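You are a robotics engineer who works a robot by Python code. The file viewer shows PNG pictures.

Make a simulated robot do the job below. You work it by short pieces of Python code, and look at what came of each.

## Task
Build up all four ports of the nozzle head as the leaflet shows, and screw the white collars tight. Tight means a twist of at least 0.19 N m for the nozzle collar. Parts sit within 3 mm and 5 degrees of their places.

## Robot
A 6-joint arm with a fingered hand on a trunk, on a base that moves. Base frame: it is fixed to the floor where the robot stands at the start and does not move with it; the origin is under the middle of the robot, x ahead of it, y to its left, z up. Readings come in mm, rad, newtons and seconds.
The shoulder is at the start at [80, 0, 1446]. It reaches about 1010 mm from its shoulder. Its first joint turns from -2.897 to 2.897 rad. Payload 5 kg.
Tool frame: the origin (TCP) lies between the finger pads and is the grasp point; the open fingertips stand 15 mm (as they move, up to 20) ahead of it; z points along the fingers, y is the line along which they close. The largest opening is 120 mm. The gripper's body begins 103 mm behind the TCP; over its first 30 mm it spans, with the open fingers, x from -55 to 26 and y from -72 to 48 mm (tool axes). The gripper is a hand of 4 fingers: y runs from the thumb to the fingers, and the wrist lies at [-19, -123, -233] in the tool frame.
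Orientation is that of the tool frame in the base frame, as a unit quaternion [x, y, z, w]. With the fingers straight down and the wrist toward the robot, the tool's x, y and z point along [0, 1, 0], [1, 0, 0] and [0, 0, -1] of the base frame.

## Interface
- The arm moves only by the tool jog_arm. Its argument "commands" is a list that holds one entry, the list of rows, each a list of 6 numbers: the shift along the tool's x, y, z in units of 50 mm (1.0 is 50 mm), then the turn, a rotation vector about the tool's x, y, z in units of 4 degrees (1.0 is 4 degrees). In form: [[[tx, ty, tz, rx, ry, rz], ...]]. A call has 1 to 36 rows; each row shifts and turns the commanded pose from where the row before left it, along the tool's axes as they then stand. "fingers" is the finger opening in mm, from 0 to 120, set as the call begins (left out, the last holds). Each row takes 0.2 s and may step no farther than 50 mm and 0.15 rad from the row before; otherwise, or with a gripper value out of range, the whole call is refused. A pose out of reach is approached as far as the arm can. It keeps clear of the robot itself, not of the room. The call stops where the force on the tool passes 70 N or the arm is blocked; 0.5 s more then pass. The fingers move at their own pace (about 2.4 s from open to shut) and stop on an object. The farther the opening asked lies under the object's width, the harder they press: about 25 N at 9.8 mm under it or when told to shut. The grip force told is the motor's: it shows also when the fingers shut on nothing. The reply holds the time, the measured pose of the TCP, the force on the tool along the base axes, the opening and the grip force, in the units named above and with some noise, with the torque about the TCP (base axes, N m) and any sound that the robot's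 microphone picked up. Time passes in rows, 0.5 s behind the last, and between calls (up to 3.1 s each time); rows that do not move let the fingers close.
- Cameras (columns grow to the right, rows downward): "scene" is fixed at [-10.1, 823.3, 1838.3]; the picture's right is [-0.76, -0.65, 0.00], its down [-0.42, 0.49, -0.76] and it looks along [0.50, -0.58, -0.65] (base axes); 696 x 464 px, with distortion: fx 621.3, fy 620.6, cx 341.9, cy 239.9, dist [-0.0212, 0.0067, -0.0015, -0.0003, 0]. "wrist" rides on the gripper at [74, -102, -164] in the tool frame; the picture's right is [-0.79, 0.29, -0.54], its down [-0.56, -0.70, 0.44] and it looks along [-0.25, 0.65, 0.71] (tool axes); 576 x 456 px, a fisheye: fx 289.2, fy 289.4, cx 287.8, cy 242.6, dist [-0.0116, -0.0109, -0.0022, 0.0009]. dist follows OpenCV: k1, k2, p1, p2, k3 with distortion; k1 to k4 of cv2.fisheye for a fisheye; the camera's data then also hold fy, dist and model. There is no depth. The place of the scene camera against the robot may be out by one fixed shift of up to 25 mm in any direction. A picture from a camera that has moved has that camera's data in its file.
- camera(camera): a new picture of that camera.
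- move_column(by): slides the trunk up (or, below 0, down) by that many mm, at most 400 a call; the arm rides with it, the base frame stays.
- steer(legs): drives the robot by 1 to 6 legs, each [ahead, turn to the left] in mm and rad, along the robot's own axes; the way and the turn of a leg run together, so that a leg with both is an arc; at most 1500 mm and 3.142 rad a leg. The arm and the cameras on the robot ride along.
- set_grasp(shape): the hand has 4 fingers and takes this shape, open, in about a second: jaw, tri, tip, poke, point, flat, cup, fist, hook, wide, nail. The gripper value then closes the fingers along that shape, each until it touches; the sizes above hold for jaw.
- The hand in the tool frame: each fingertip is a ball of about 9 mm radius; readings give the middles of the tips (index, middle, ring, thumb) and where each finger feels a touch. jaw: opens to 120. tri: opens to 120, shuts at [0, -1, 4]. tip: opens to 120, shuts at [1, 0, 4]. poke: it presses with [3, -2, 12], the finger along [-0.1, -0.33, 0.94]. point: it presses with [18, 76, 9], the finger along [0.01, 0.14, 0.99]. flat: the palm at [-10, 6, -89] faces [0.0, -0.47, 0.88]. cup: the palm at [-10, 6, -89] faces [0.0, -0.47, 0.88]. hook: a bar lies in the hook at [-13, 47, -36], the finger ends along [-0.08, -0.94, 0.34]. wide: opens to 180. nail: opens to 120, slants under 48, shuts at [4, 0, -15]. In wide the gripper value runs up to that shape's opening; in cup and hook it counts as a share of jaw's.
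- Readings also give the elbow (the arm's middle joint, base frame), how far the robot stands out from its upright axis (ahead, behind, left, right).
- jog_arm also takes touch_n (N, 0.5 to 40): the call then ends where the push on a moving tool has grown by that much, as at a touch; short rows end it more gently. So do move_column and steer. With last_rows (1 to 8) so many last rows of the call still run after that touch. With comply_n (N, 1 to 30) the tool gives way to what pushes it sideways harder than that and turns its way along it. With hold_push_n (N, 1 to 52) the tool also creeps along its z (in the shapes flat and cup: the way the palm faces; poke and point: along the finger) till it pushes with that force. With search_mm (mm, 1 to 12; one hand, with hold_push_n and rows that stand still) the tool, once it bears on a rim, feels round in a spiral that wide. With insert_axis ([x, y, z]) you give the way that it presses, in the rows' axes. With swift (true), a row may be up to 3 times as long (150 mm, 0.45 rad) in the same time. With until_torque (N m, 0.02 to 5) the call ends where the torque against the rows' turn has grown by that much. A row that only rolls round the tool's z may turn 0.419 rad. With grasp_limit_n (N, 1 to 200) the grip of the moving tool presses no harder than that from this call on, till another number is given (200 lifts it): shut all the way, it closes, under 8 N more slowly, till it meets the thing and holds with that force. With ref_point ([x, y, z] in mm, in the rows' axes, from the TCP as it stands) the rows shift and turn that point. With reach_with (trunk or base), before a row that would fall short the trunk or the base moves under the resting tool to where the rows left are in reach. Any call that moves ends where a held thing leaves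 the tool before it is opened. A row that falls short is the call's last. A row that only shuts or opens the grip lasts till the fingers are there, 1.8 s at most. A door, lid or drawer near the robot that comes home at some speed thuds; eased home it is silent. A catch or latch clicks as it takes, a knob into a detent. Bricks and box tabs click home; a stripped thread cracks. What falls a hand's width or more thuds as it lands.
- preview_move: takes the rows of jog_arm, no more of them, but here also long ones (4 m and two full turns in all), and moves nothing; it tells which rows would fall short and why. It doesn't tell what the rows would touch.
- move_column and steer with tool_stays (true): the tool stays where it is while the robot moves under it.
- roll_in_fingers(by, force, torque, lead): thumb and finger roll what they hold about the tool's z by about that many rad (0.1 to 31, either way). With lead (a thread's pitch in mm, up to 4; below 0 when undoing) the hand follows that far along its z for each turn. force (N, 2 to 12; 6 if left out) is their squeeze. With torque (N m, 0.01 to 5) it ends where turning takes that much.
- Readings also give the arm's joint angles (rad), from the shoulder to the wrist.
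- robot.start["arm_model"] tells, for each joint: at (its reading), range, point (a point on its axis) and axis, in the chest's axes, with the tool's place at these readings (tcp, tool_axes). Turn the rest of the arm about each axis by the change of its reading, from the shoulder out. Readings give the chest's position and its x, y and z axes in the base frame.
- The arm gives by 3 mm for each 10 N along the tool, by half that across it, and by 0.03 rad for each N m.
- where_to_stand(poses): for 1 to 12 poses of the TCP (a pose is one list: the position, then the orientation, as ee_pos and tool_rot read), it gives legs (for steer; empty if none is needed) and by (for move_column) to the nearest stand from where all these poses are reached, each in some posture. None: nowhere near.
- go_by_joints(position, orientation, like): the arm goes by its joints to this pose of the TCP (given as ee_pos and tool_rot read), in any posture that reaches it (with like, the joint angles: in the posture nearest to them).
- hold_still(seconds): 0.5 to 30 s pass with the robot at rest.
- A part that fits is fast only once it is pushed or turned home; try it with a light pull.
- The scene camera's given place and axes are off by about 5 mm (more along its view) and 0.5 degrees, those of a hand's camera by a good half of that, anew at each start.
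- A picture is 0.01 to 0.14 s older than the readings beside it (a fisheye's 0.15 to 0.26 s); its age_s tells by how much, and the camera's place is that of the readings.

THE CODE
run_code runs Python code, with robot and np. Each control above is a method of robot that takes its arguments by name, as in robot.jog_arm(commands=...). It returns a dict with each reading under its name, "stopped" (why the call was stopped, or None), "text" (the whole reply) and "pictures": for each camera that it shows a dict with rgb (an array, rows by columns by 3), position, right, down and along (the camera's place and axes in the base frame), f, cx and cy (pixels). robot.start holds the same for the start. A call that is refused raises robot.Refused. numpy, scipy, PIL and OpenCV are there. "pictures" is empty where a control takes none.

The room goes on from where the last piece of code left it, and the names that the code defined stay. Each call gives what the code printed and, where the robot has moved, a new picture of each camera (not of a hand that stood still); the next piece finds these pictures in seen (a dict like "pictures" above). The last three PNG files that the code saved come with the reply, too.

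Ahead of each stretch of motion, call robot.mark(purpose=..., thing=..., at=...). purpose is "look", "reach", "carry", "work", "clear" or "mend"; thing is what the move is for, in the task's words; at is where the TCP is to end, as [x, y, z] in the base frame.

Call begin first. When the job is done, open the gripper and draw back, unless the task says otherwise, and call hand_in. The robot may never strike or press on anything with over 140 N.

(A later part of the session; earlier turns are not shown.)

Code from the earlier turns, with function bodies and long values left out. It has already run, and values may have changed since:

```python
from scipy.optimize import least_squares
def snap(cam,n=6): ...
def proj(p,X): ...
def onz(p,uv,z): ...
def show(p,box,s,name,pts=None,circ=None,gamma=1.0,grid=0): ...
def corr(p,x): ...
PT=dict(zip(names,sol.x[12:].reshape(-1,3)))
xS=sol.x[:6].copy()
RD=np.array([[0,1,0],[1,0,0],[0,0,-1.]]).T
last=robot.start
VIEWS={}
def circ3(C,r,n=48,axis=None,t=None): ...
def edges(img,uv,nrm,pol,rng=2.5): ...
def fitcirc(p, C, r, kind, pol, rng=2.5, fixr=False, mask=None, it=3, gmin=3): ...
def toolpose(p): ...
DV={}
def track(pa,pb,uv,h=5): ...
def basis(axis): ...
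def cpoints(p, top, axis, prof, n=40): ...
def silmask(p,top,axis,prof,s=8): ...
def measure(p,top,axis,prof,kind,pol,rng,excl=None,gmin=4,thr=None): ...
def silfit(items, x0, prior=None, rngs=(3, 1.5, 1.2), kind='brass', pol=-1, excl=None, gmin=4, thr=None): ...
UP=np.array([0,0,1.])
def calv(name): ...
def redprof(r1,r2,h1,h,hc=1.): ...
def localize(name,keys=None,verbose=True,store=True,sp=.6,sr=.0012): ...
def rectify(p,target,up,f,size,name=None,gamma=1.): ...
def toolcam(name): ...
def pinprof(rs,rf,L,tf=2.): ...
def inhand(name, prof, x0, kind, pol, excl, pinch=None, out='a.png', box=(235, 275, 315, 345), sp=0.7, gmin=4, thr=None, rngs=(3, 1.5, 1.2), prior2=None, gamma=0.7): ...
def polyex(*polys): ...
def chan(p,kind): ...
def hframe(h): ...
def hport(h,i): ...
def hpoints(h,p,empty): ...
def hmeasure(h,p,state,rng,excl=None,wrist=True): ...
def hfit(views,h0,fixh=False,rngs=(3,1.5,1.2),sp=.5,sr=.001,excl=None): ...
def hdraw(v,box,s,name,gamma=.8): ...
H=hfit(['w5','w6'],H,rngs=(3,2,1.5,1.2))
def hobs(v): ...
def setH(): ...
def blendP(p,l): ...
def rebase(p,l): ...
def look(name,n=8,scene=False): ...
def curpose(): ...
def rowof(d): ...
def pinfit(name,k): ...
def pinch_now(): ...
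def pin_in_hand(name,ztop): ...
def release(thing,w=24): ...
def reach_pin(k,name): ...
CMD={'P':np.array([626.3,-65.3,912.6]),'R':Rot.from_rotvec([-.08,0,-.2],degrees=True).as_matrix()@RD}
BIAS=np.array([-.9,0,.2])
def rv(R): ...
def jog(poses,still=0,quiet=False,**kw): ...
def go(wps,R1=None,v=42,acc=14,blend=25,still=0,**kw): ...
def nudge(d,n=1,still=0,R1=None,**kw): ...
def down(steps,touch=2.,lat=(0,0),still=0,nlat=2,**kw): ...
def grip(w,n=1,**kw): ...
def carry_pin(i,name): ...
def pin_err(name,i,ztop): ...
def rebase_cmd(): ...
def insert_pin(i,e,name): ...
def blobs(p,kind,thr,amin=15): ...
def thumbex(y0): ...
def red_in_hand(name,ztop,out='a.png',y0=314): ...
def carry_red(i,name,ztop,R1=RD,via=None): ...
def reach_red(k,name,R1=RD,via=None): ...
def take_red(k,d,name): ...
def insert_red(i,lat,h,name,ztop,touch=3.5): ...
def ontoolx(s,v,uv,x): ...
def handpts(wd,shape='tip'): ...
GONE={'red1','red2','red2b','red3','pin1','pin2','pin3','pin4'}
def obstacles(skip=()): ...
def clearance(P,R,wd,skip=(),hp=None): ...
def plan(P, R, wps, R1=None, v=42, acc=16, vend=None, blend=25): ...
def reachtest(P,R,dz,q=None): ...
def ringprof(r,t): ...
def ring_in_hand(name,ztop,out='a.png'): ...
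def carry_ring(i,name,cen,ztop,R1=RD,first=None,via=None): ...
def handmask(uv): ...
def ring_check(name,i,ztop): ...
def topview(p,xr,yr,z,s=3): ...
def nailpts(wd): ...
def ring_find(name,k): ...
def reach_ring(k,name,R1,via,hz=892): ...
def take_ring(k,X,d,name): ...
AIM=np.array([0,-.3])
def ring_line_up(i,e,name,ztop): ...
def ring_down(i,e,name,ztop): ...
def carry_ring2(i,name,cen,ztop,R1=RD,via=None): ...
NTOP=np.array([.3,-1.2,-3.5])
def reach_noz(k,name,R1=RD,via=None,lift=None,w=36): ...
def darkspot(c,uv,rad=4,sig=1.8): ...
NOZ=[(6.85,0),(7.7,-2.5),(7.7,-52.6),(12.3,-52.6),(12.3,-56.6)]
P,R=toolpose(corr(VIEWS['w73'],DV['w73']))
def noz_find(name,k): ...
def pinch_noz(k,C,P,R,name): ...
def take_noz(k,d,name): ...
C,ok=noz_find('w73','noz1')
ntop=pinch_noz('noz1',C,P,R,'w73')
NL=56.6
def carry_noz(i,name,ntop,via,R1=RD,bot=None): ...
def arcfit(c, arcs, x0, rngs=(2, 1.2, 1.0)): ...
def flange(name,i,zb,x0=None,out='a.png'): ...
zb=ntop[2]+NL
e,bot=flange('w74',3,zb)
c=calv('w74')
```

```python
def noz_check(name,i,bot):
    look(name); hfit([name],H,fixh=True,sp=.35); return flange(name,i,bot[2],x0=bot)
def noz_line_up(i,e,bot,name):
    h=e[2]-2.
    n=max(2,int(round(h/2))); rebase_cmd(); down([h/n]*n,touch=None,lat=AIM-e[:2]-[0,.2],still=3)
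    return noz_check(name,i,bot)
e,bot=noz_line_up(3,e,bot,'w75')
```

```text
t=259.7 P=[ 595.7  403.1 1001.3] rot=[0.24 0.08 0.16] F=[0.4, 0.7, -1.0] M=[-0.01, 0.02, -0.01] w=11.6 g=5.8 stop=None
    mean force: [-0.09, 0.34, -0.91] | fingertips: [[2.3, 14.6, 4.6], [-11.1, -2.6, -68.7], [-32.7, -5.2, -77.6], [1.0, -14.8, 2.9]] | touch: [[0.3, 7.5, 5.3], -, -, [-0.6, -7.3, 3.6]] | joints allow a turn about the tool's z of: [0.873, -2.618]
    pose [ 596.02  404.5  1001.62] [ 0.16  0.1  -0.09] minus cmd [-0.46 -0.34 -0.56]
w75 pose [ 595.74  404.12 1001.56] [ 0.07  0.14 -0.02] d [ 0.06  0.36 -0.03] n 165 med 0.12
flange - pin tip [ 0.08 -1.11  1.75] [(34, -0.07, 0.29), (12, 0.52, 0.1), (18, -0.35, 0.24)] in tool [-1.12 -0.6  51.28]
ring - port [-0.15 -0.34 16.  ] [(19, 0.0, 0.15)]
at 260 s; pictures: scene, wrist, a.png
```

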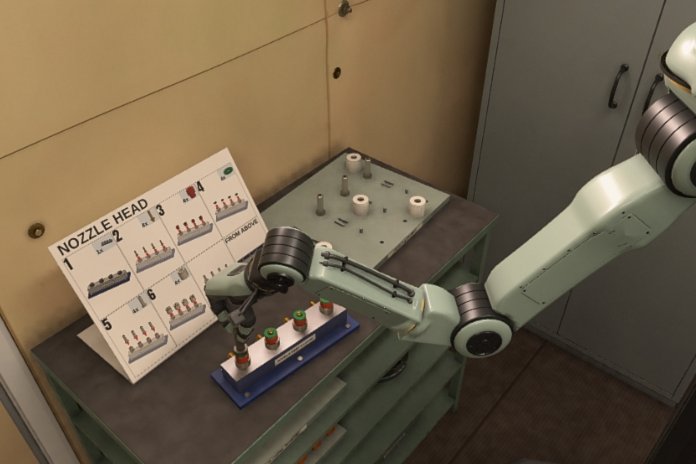

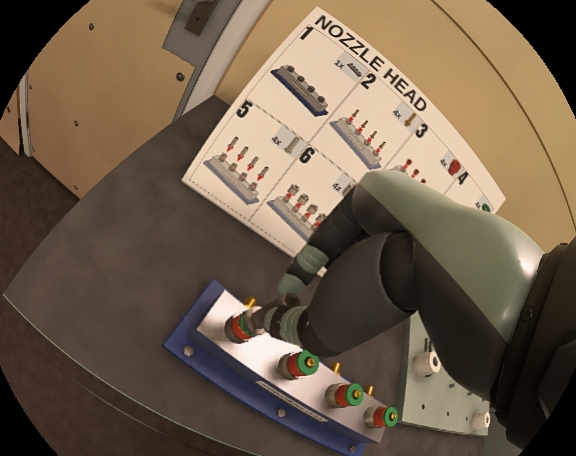

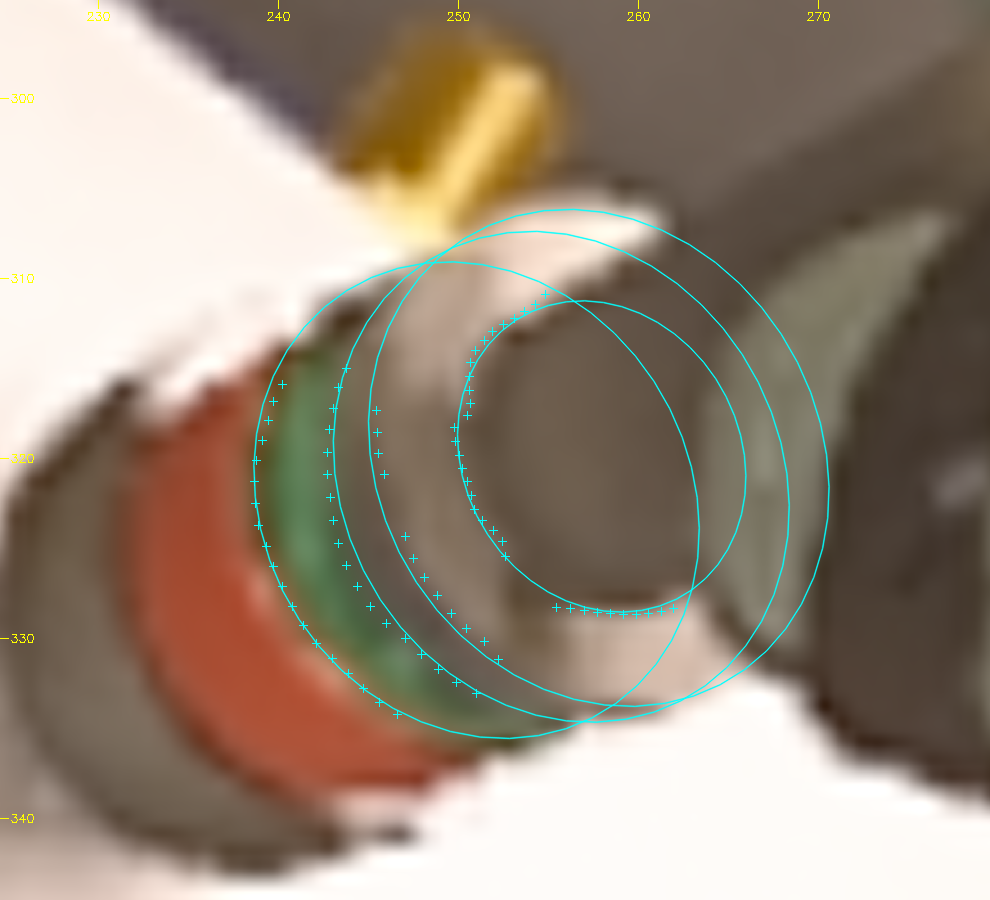

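```python
def noz_down(i,e,bot,name):
    rebase_cmd(); down([.7,.8]+[1.0]*8,touch=2.5,lat=(AIM-e[:2])*.9)
    return noz_check(name,i,bot)
e,bot=noz_down(3,e,bot,'w76')
s=corr(snap('scene',8),xS); u=proj(s,hport(H,3))[0].astype(int)
show(s,(u[0]-30,u[1]-50,u[0]+30,u[1]+10),16,'c.png',grid=10,gamma=.7,circ=[silmask(s,hport(H,3)+[0,0,18+NL],UP,NOZ)[1]])
```

```text
t=262.1 P=[596.2 405.1 996.7] rot=[0.24 0.08 0.16] F=[-0.4, 0.6, 0.8] M=[-0.03, -0.01, 0.02] w=11.6 g=6.1 stop=stopped in row 9: the force on the tool changed by as much as was asked; the commanded pose now lies on the row's line, as far along as the tool got
    fingertips: [[2.3, 14.6, 4.6], [-11.1, -2.6, -68.7], [-32.7, -5.2, -77.6], [1.0, -14.8, 2.9]] | touch: [[0.9, 7.0, 5.1], -, -, [-0.4, -7.4, 4.3]] | joints allow a turn about the tool's z of: [0.873, -2.618] | stopped in row 9: the force on the tool changed by as much as was asked; the commanded pose now lies on the row's line, as far along as the tool got
    pose [595.93 405.57 996.89] [ 0.06 -0.02 -0.03] minus cmd [-0.47  0.34  0.2 ]
w76 pose [595.82 405.44 996.8 ] [ 0.04 -0.   -0.02] d [0.01 0.15 0.03] n 165 med 0.11
flange - pin tip [ 1.3  -0.76 -3.01] [(34, -0.33, 0.26), (18, 0.09, 0.32), (10, 0.68, 0.17)] in tool [-2.06  0.41 51.28]
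ring - port [-0.02 -0.56 16.  ] [(19, -0.01, 0.17)]
at 262 s; pictures: scene, wrist, a.png, c.png
```

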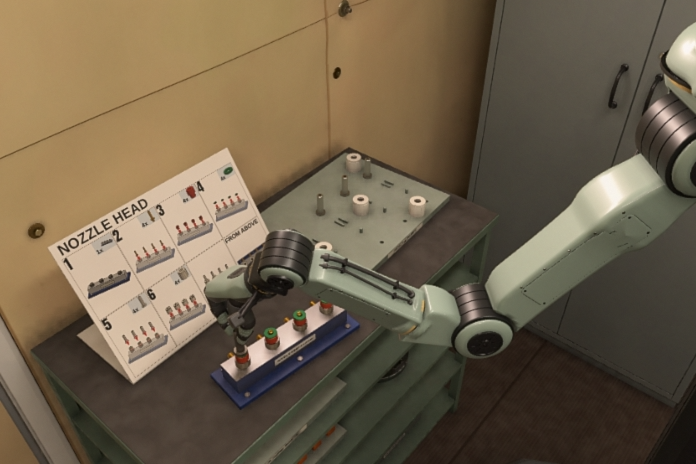

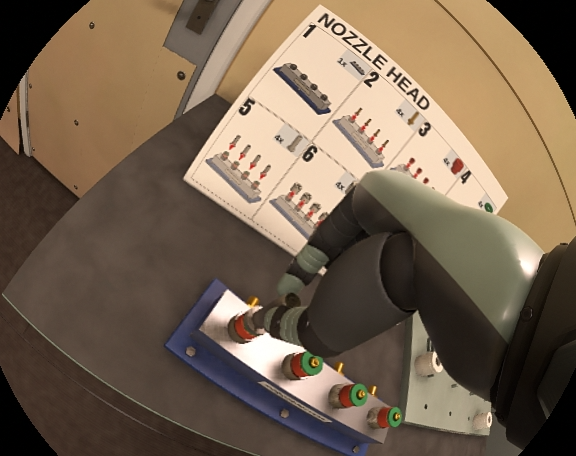

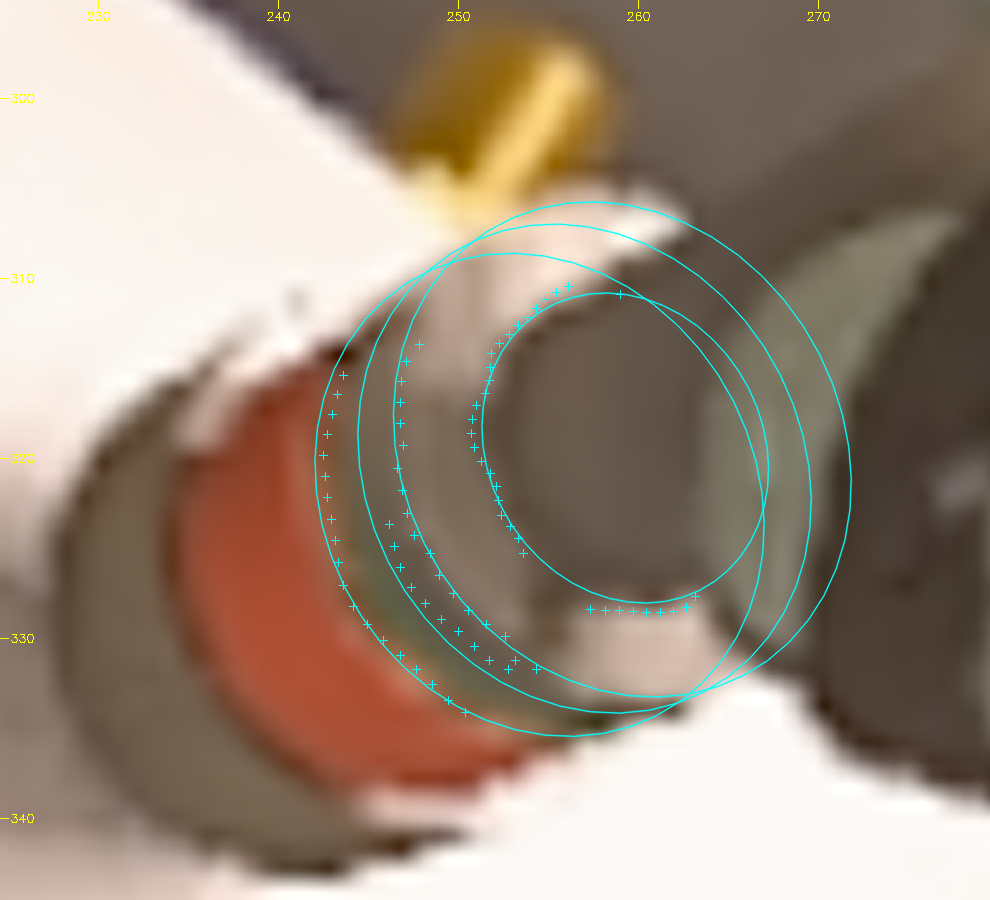

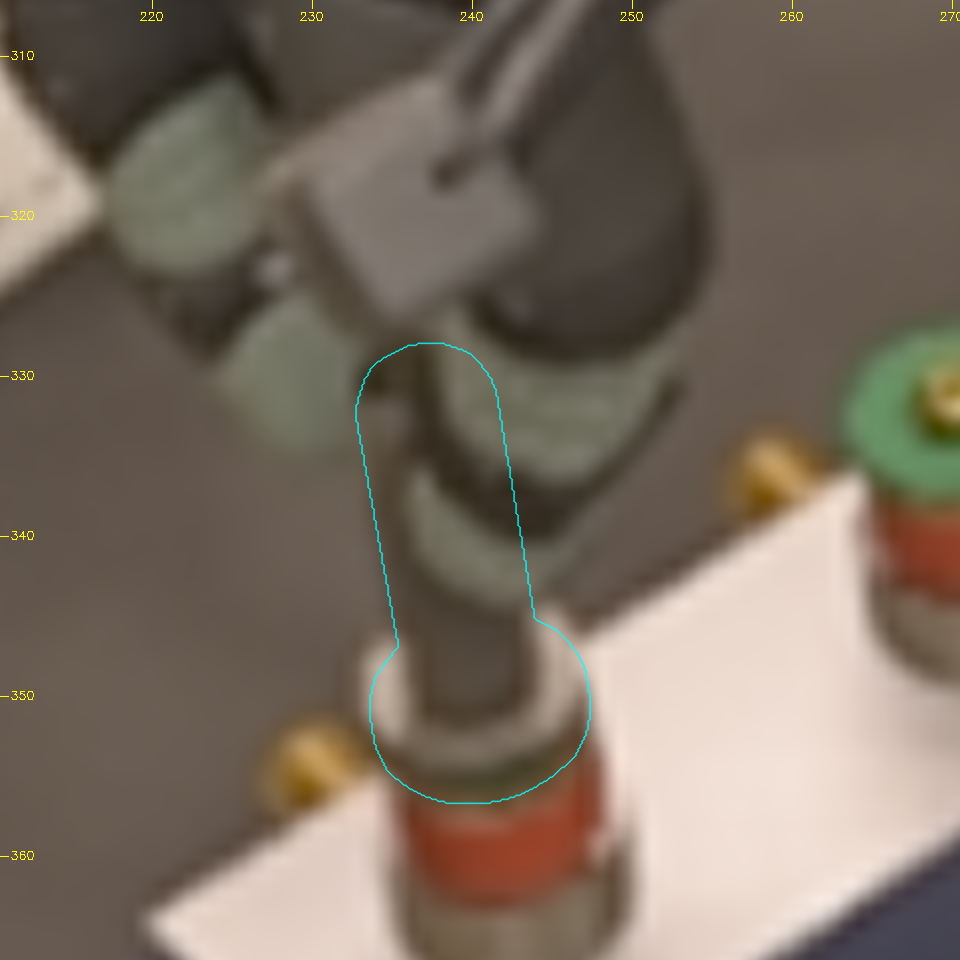

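```python
release('grey nozzle',w=36); jog([],1,quiet=True) if last['width']<30 else None
def noz_stands(name,i):
    look(name,scene=True); hfit([name],H,fixh=True,sp=.35); c=calv(name)
    PT['n%d'%i]=hport(H,i)+[0,0,18+NL]; C,ok=noz_find(name,'n%d'%i); print('top - nominal',C-PT['n%d'%i],ok)
    show(c,(225,280,310,350),12,'a.png',circ=[silmask(c,PT['n%d'%i],UP,NOZ)[1]],grid=10,gamma=.7)
    s=corr(VIEWS[name+'_s'],xS); u=proj(s,hport(H,i))[0].astype(int)
    show(s,(u[0]-30,u[1]-50,u[0]+30,u[1]+10),16,'c.png',grid=10,gamma=.7,circ=[silmask(s,PT['n%d'%i],UP,NOZ)[1]])
    return C-PT['n%d'%i]
noz_stands('w77',3)
```

```text
t=263.8 P=[596.4 405.1 996.3] rot=[0.24 0.08 0.16] F=[0.6, 0.0, -0.3] M=[-0.01, -0.02, -0.02] w=36.9 g=0.1 stop=None
    mean force: [-0.03, -0.26, 0.33] | fingertips: [[0.0, 27.8, 5.3], [-11.4, -3.9, -57.8], [-33.4, -8.7, -65.7], [0.3, -28.4, 2.4]] | joints allow a turn about the tool's z of: [0.873, -2.618]
    pose [596.56 405.09 996.72] [ 0.06  0.   -0.03] minus cmd [ 0.16 -0.14  0.03]
w77 pose [596.03 405.28 996.35] [ 0.06  0.05 -0.03] d [-0.42  0.31 -0.1 ] n 163 med 0.11
n3 [ 594.24  404.02 1001.63] [ 594.57  404.12 1001.63] r 6.69 rms 0.18 n 48
top - nominal [-0.36 -0.05  0.  ] True
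at 264 s; pictures: scene, wrist, a.png, c.png
```

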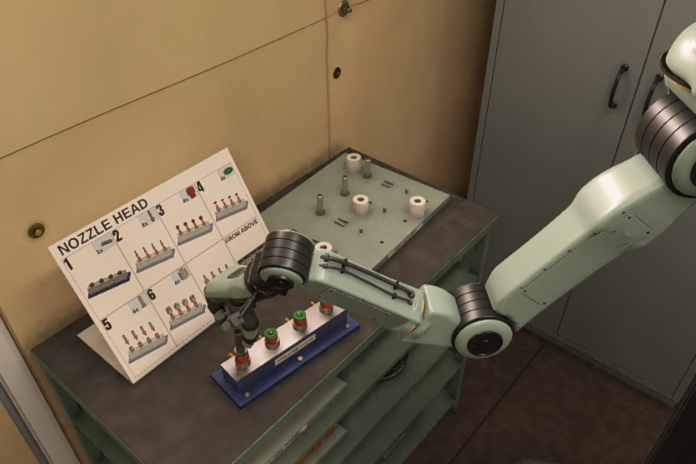

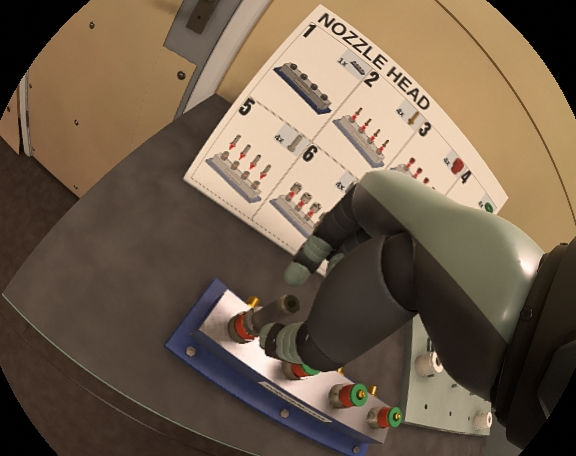

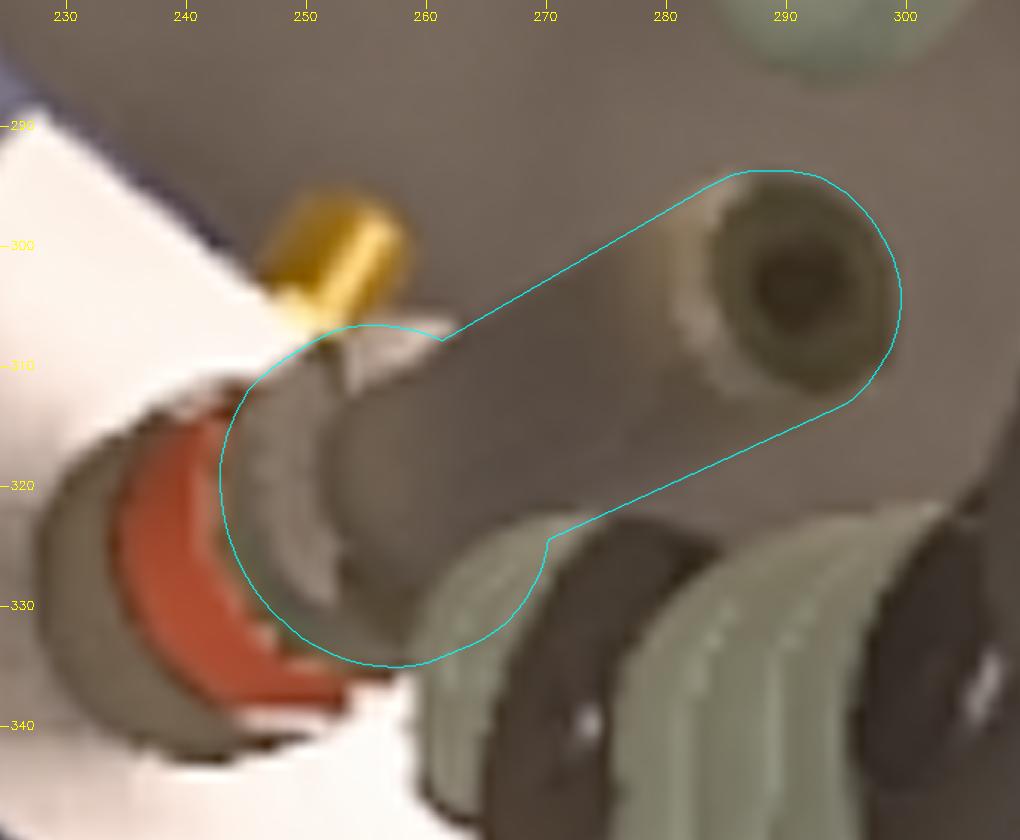

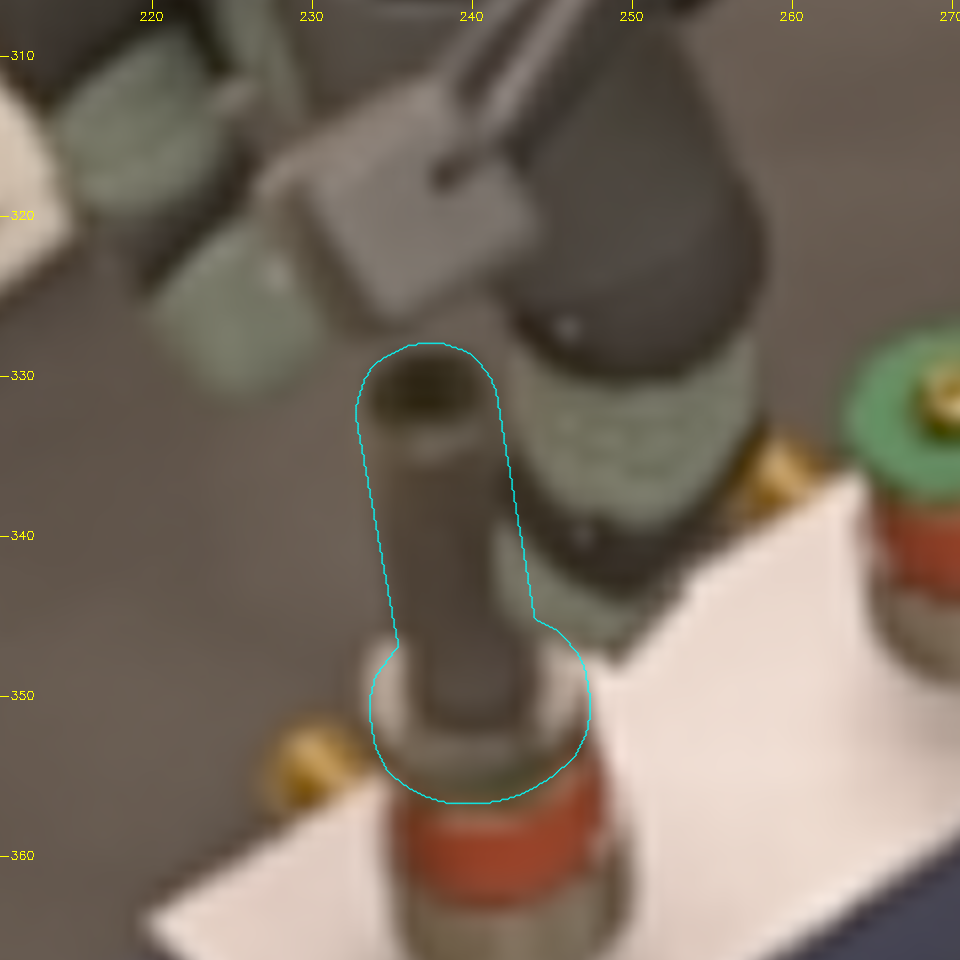

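```python
NTOP=np.array([-.2,.1,-4.5])
d,ok=reach_noz('noz2','w78',via=[(690,130,1030)],lift=1040); print(d,ok)
if ok: ntop=take_noz('noz2',d,'w79')
```

```text
t=267.9 P=[812.5 -59.1 950. ] rot=[ 0.   -0.32  0.16] F=[-0.6, 0.2, 0.2] M=[0.01, -0.01, -0.02] w=37.2 g=0.0 stop=None
    mean force: [-0.02, 0.1, -0.04] | fingertips: [[0.0, 27.8, 5.3], [-10.6, -5.0, -54.7], [-33.4, -8.7, -65.7], [0.3, -28.4, 2.4]] | joints allow a turn about the tool's z of: [1.571, -1.047]
    pose [812.79 -58.87 950.72] [-0.09 -0.33  0.06] minus cmd [-0.91 -1.67  0.02]
w78 loc [812.47 -58.91 950.38] [-0.09 -0.31  0.07] n 2 rms 0.02
noz2 [812.59 -57.04 936.4 ] [812.83 -56.98 936.4 ] r 6.78 rms 0.41 n 47
nozzle in tool [ 1.95  0.29 13.98] True
[  0.26   2.13 -18.48] True
t=269.0 P=[811.3 -55.8 931.5] rot=[ 0.   -0.16  0.16] F=[0.3, 0.7, 0.1] M=[-0.03, 0.02, -0.04] w=37.2 g=0.1 stop=None
    mean force: [-0.34, 0.19, -0.21] | fingertips: [[0.0, 27.8, 5.3], [-10.6, -5.0, -54.7], [-33.4, -8.7, -65.7], [0.3, -28.4, 2.4]] | joints allow a turn about the tool's z of: [1.396, -1.047]
    pose [811.92 -55.71 932.  ] [-0.04 -0.35  0.05] minus cmd [-1.58  1.03 -0.15]
w79 loc [812.03 -55.35 932.05] [-0.02 -0.35  0.05] n 1 rms 0.01
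noz2 [812.44 -58.11 936.4 ] [813.29 -57.53 936.4 ] r 6.77 rms 0.33 n 48
nozzle in tool [-2.18  1.29 -4.34] True
t=270.7 P=[813.2 -56.8 930.7] rot=[ 0.   -0.16  0.16] F=[-0.3, 0.1, 1.2] M=[0.03, 0.01, -0.02] w=13.2 g=5.9 stop=None
    mean force: [0.11, 0.0, 0.18] | fingertips: [[1.9, 13.4, 4.1], [-10.7, -4.7, -58.8], [-32.8, -8.2, -69.7], [-0.6, -17.3, 2.8]] | touch: [[0.6, 7.1, 4.9], -, -, [-0.8, -8.9, 3.4]] | joints allow a turn about the tool's z of: [1.396, -1.047]
    pose [813.84 -56.94 931.79] [-0.09 -0.28  0.13] minus cmd [-0.73  1.58 -0.36]
w79g loc [813.76 -56.68 931.82] [-0.07 -0.27  0.13] n 1 rms 0.01
noz2 [811.63 -57.04 936.4 ] [812.23 -57.04 936.4 ] r 6.60 rms 0.25 n 29
top in tool [-0.36 -1.51 -4.59] before [-0.85 -0.45 -4.59] pinch [ 0.27 -1.43  3.8 ]
at 271 s; pictures: scene, wrist, a.png, b.png
```

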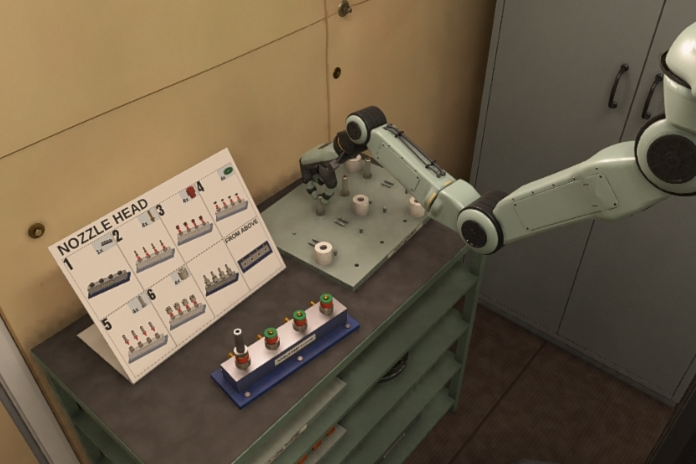

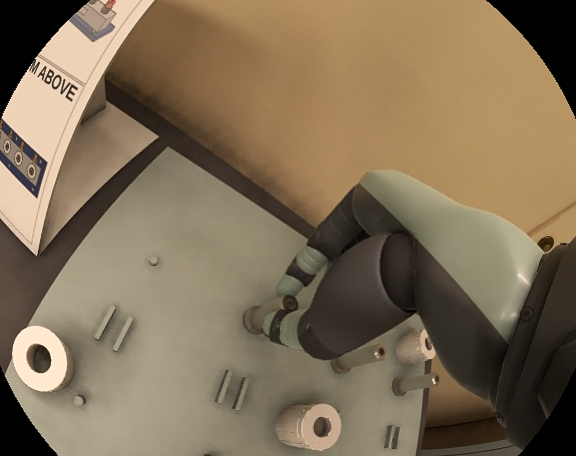

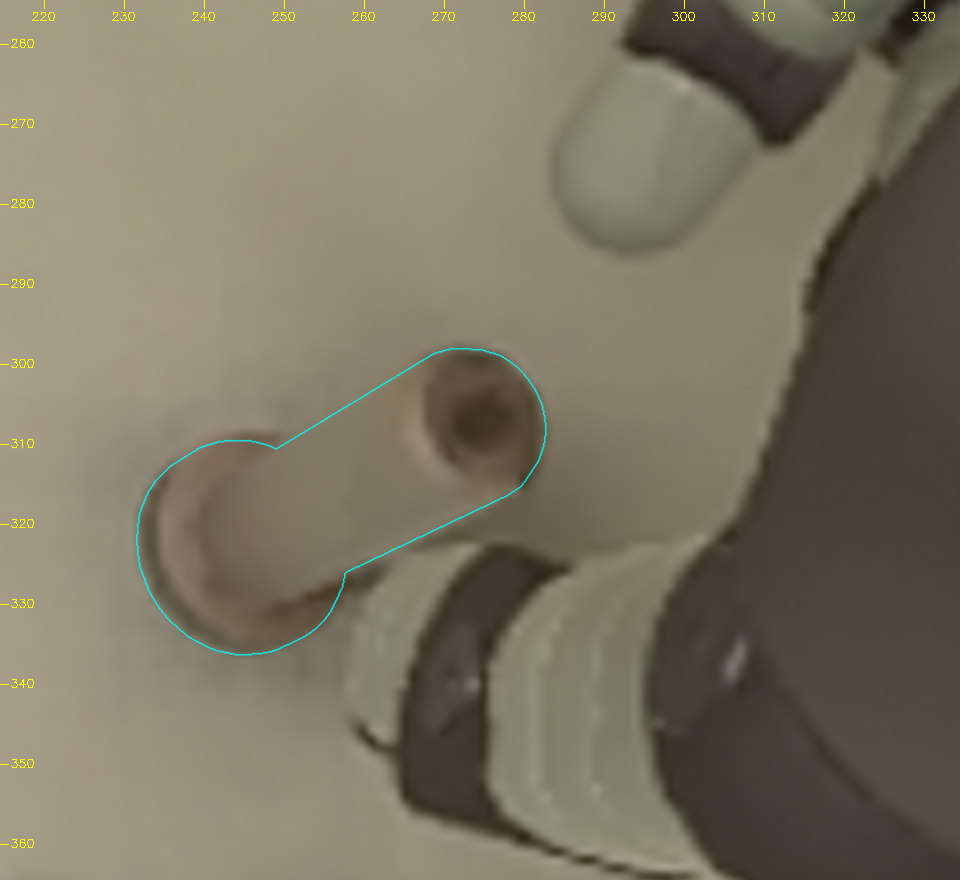

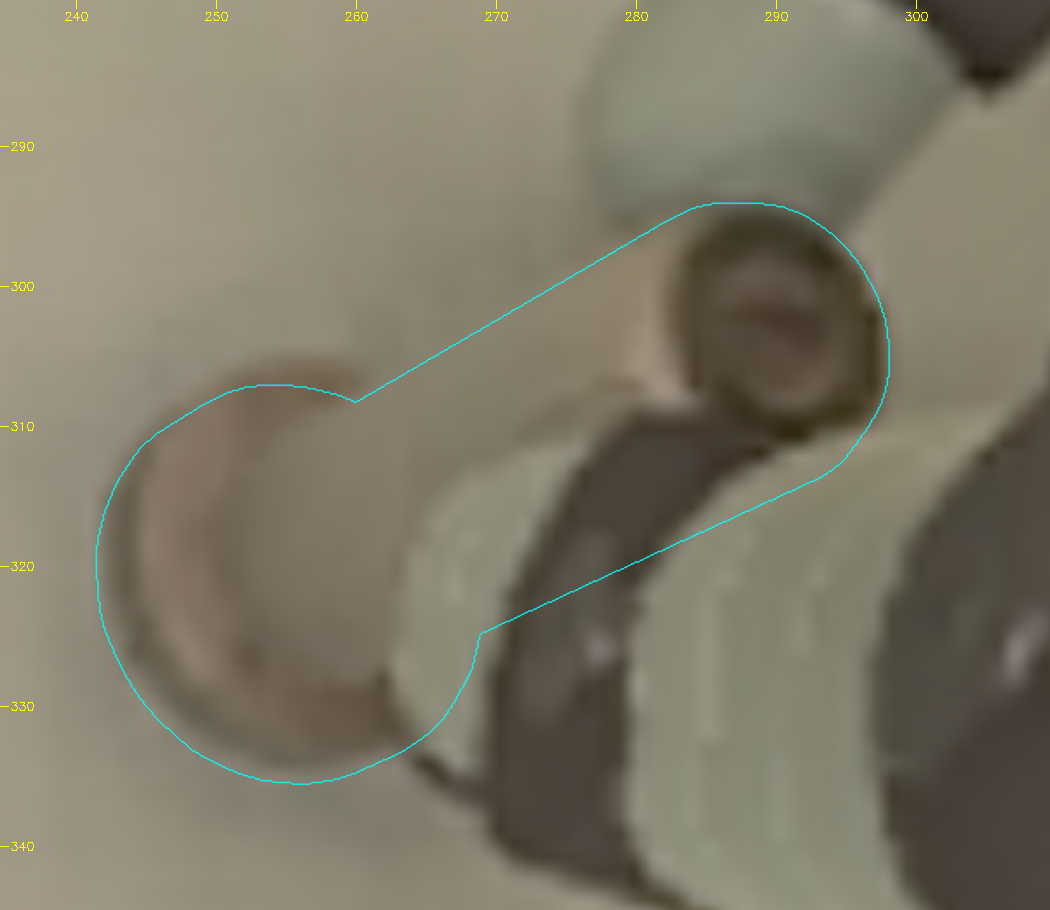

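```python
GONE.add('noz2'); b0=np.array([-.5,-.4,ntop[2]+NL])
carry_noz(2,'w80',ntop,[(705,110,1026)],bot=b0)
e,bot=flange('w80',2,b0[2],x0=b0)
if np.linalg.norm(e[:2])<4 and 3.5<e[2]<11: e,bot=noz_line_up(2,e,bot,'w81')
```

```text
t=275.0 P=[ 586.1  335.7 1008.5] rot=[ 0.08  0.24 -0.16] F=[0.0, 0.1, -0.2] M=[-0.01, 0.04, 0.01] w=11.0 g=6.2 stop=None
    mean force: [-0.05, -0.08, -0.63] | fingertips: [[1.9, 13.4, 4.1], [-11.2, -2.3, -69.6], [-32.4, -4.8, -78.5], [-0.6, -17.3, 2.8]] | touch: [[-0.3, 6.3, 5.4], -, -, [-1.2, -8.3, 2.6]] | joints allow a turn about the tool's z of: [0.698, -2.094]
    pose [ 586.49  336.57 1010.06] [ 0.07  0.16 -0.09] minus cmd [-0.14 -0.41  2.71]
w80 pose [ 585.88  336.27 1009.59] [ 0.07  0.19 -0.11] d [-0.15  0.66  0.04] n 169 med 0.10
nominal bottom - pin tip [-0.02 -0.94  9.05]
flange - pin tip [-0.98 -1.17  9.05] [(26, -0.0, 0.39), (7, 0.33, 0.19), (18, -0.17, 0.18)] in tool [-0.74 -1.35 52.01]
ring - port [ 0.69  0.47 16.  ] [(20, 0.02, 0.14)]
t=276.5 P=[ 588.9  337.5 1000.9] rot=[ 0.08  0.24 -0.16] F=[0.0, -0.5, -1.3] M=[0.03, 0.05, 0.01] w=11.0 g=5.8 stop=None
    mean force: [-0.01, -0.32, -0.93] | fingertips: [[1.9, 13.4, 4.1], [-11.2, -2.3, -69.6], [-32.4, -4.8, -78.5], [-0.6, -17.3, 2.8]] | touch: [[-0.3, 6.7, 4.9], -, -, [-1.0, -9.5, 2.6]] | joints allow a turn about the tool's z of: [0.698, -2.094]
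    pose [ 589.01  338.22 1001.69] [ 0.09  0.07 -0.04] minus cmd [ 1.09  0.98 -1.22]
w81 pose [ 588.47  337.77 1001.26] [ 0.09  0.09 -0.07] d [-0.01  0.74  0.09] n 170 med 0.10
flange - pin tip [1.68 0.41 0.72] [(29, -0.04, 0.41), (5, -0.38, 0.53), (17, 0.05, 0.33)] in tool [-0.67 -1.39 52.01]
ring - port [ 0.36  0.4  16.  ] [(20, 0.01, 0.12)]
at 277 s; pictures: scene, wrist, c.png, a.png
```

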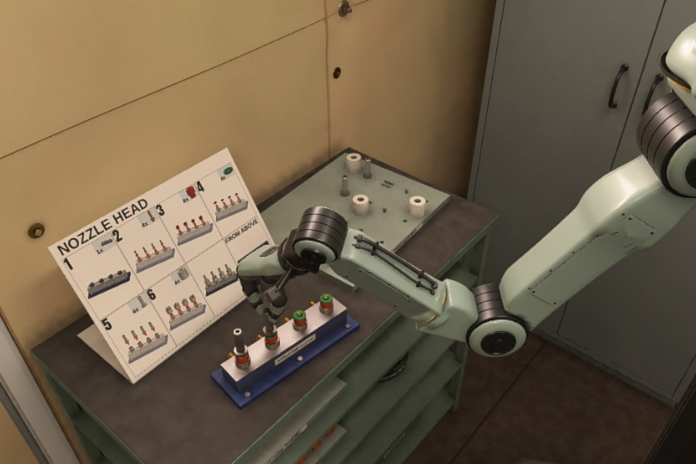

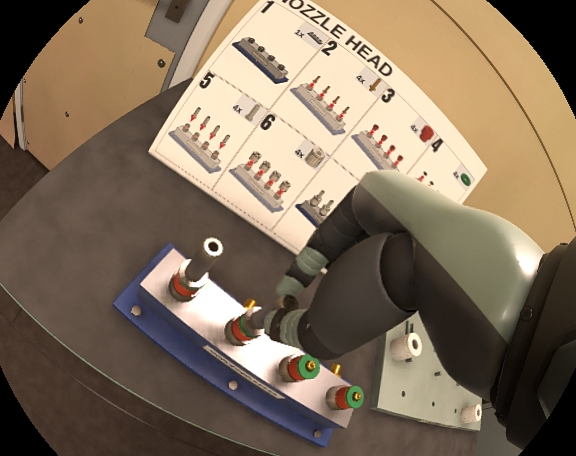

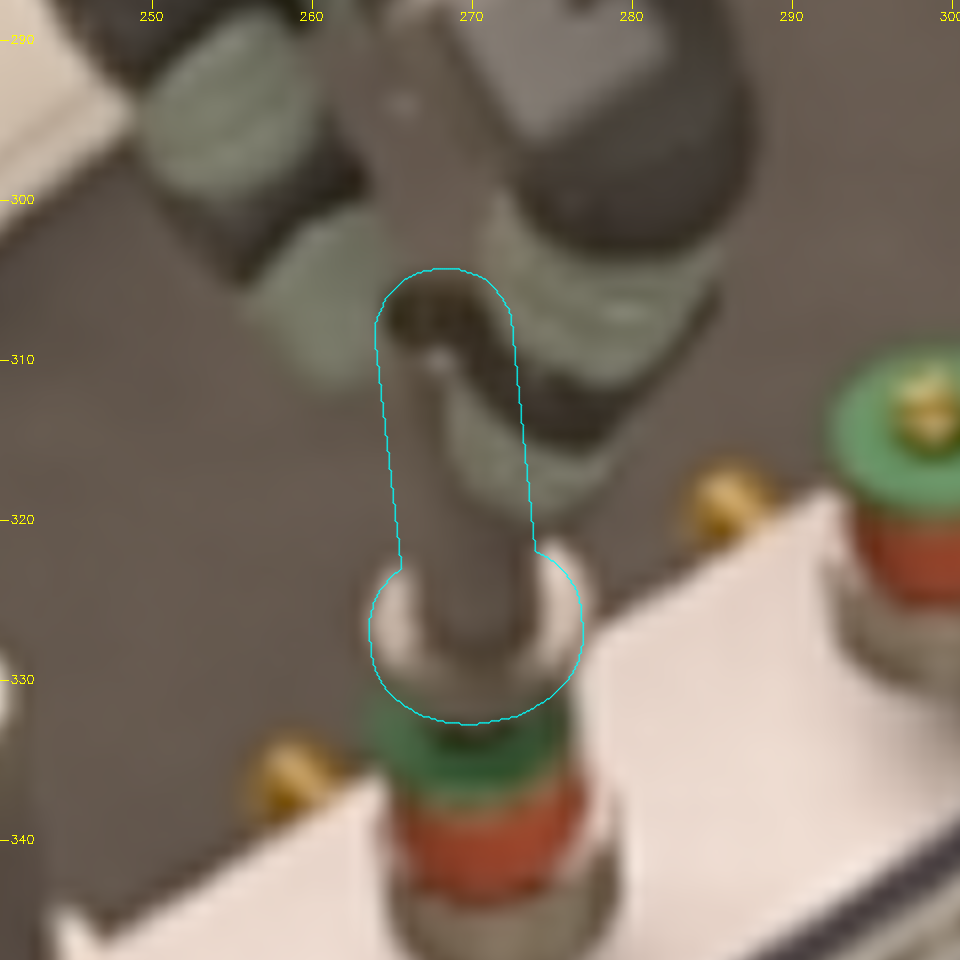

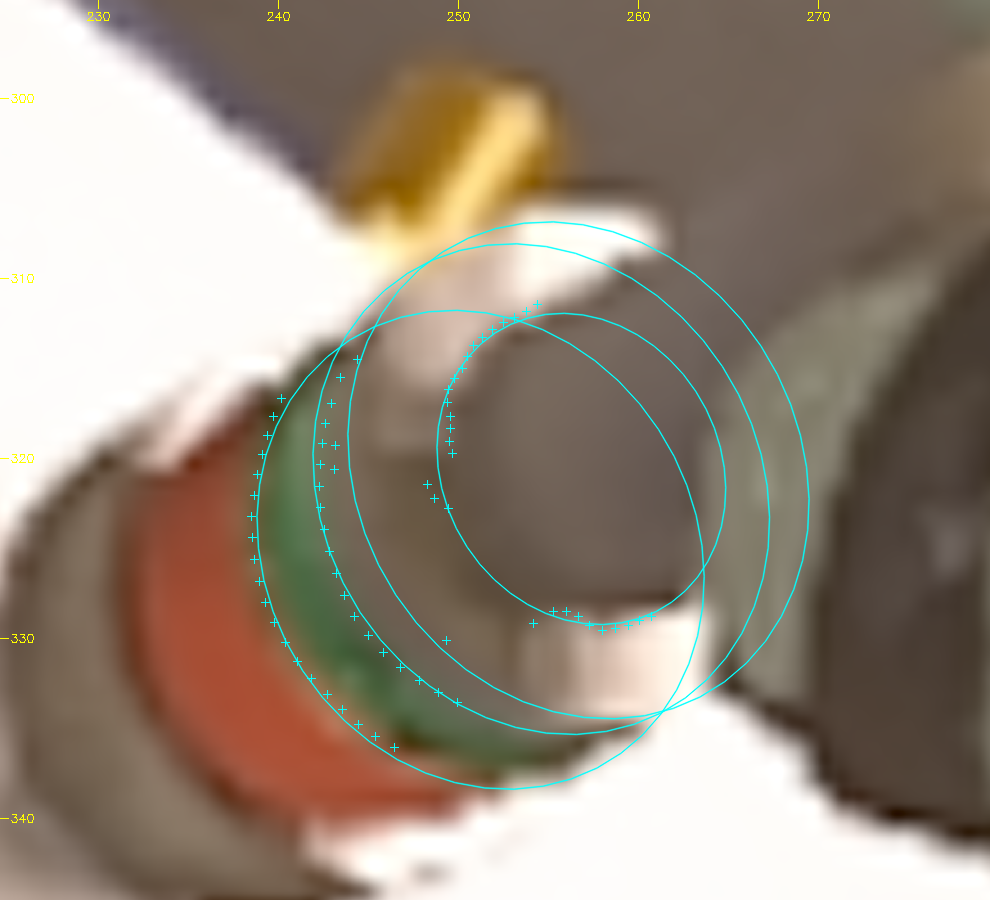

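```python
rebase_cmd(); nudge([-1.7,-.6,0],n=1,still=2)
e,bot=noz_check('w82',2,bot)
```

```text
t=277.2 P=[587.3 336.4 999.8] rot=[ 0.08  0.24 -0.16] F=[0.2, 1.0, -0.5] M=[-0.01, 0.02, -0.02] w=11.0 g=6.0 stop=None
    mean force: [-0.26, -0.35, -1.0] | fingertips: [[1.9, 13.4, 4.1], [-11.2, -2.3, -69.6], [-32.4, -4.8, -78.5], [-0.6, -17.3, 2.8]] | touch: [[0.0, 6.6, 5.2], -, -, [-1.1, -9.7, 2.6]] | joints allow a turn about the tool's z of: [0.698, -2.094]
    pose [ 587.19  336.64 1000.98] [ 0.03  0.12 -0.17] minus cmd [-0.57 -0.98 -0.61]
w82 pose [ 587.17  336.84 1000.81] [ 0.04  0.13 -0.14] d [-0.17  0.01  0.06] n 168 med 0.13
flange - pin tip [ 0.46 -0.79  0.27] [(28, -0.05, 0.33), (6, 0.02, 0.51), (18, -0.06, 0.23)] in tool [-0.91 -1.26 52.01]
ring - port [ 0.14  0.31 16.  ] [(20, -0.01, 0.11)]
at 277 s; pictures: scene, wrist, a.png
```

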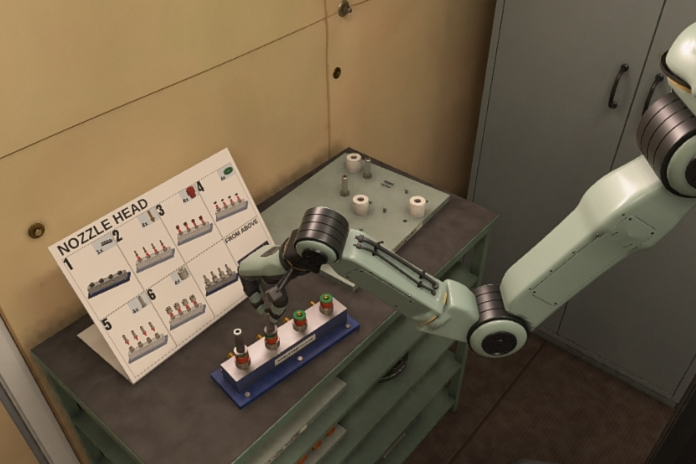

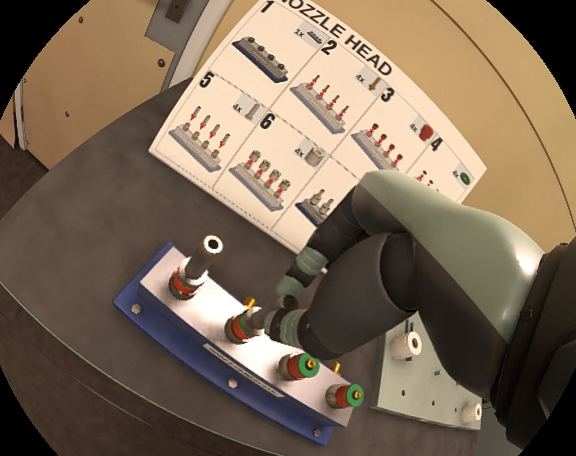

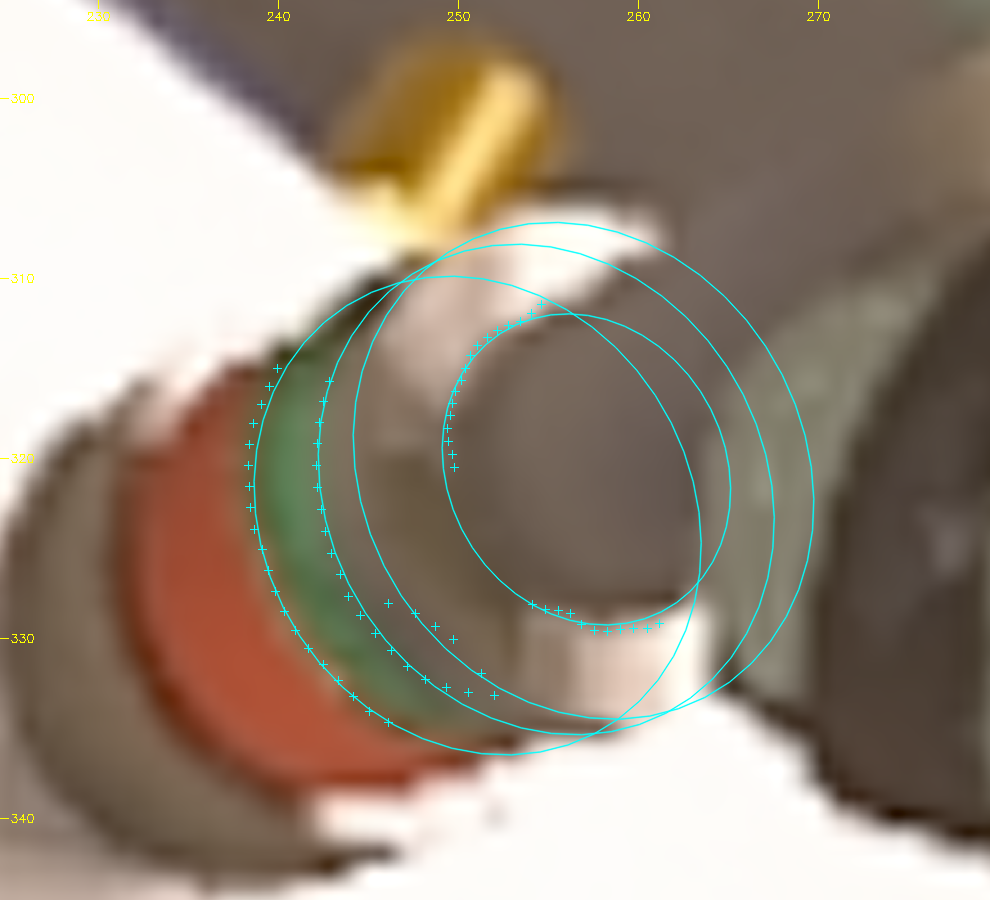

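```python
rebase_cmd(); down([.6,.8]+[1.0]*7,touch=2.5,lat=(-.4,.3))
e,bot=noz_check('w83',2,bot)
if e[2]<-2.3 and last['stopped']:
    release('grey nozzle',w=36); noz_stands('w84',2)
```

```text
t=279.2 P=[587.1 337.4 996.2] rot=[ 0.08  0.24 -0.16] F=[-0.9, 0.2, 0.3] M=[0.02, -0.01, -0.03] w=11.0 g=5.6 stop=stopped in row 8: the force on the tool changed by as much as was asked; the commanded pose now lies on the row's line, as far along as the tool got
    fingertips: [[1.9, 13.4, 4.1], [-11.2, -2.3, -69.6], [-32.4, -4.8, -78.5], [-0.6, -17.3, 2.8]] | touch: [[0.1, 7.1, 4.4], -, -, [-1.0, -8.2, 3.2]] | joints allow a turn about the tool's z of: [0.698, -2.094] | stopped in row 8: the force on the tool changed by as much as was asked; the commanded pose now lies on the row's line, as far along as the tool got
    pose [586.63 337.36 997.16] [ 0.1   0.12 -0.06] minus cmd [-0.61  0.42  0.2 ]
w83 pose [586.39 337.58 996.98] [ 0.11  0.14 -0.08] d [-0.29  0.04 -0.06] n 165 med 0.09
flange - pin tip [ 0.36 -0.54 -3.56] [(30, -0.13, 0.32), (7, 0.03, 0.44), (0, 0, 0)] in tool [-1.45 -0.57 52.01]
ring - port [-0.14  0.6  16.  ] [(19, -0.0, 0.09)]
t=281.1 P=[587.1 337.6 996. ] rot=[ 0.08  0.24 -0.16] F=[0.0, -0.3, 1.0] M=[0.01, -0.02, -0.02] w=33.2 g=0.1 stop=None
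    mean force: [-0.25, -0.06, 0.28] | fingertips: [[0.5, 27.0, 4.8], [-11.5, -5.4, -57.1], [-33.1, -8.3, -65.6], [0.5, -28.3, 3.5]] | joints allow a turn about the tool's z of: [0.698, -2.094]
    pose [587.11 337.84 997.75] [ 0.1   0.14 -0.06] minus cmd [-0.13  0.9   0.79]
w84 pose [586.4  337.63 997.08] [ 0.1   0.19 -0.09] d [-0.35  0.74  0.11] n 168 med 0.09
n2 [ 584.55  336.32 1001.63] [ 584.89  336.4  1001.63] r 6.68 rms 0.27 n 47
top - nominal [-0.44 -0.37  0.  ] True
at 281 s; pictures: scene, wrist, a.png, c.png
```

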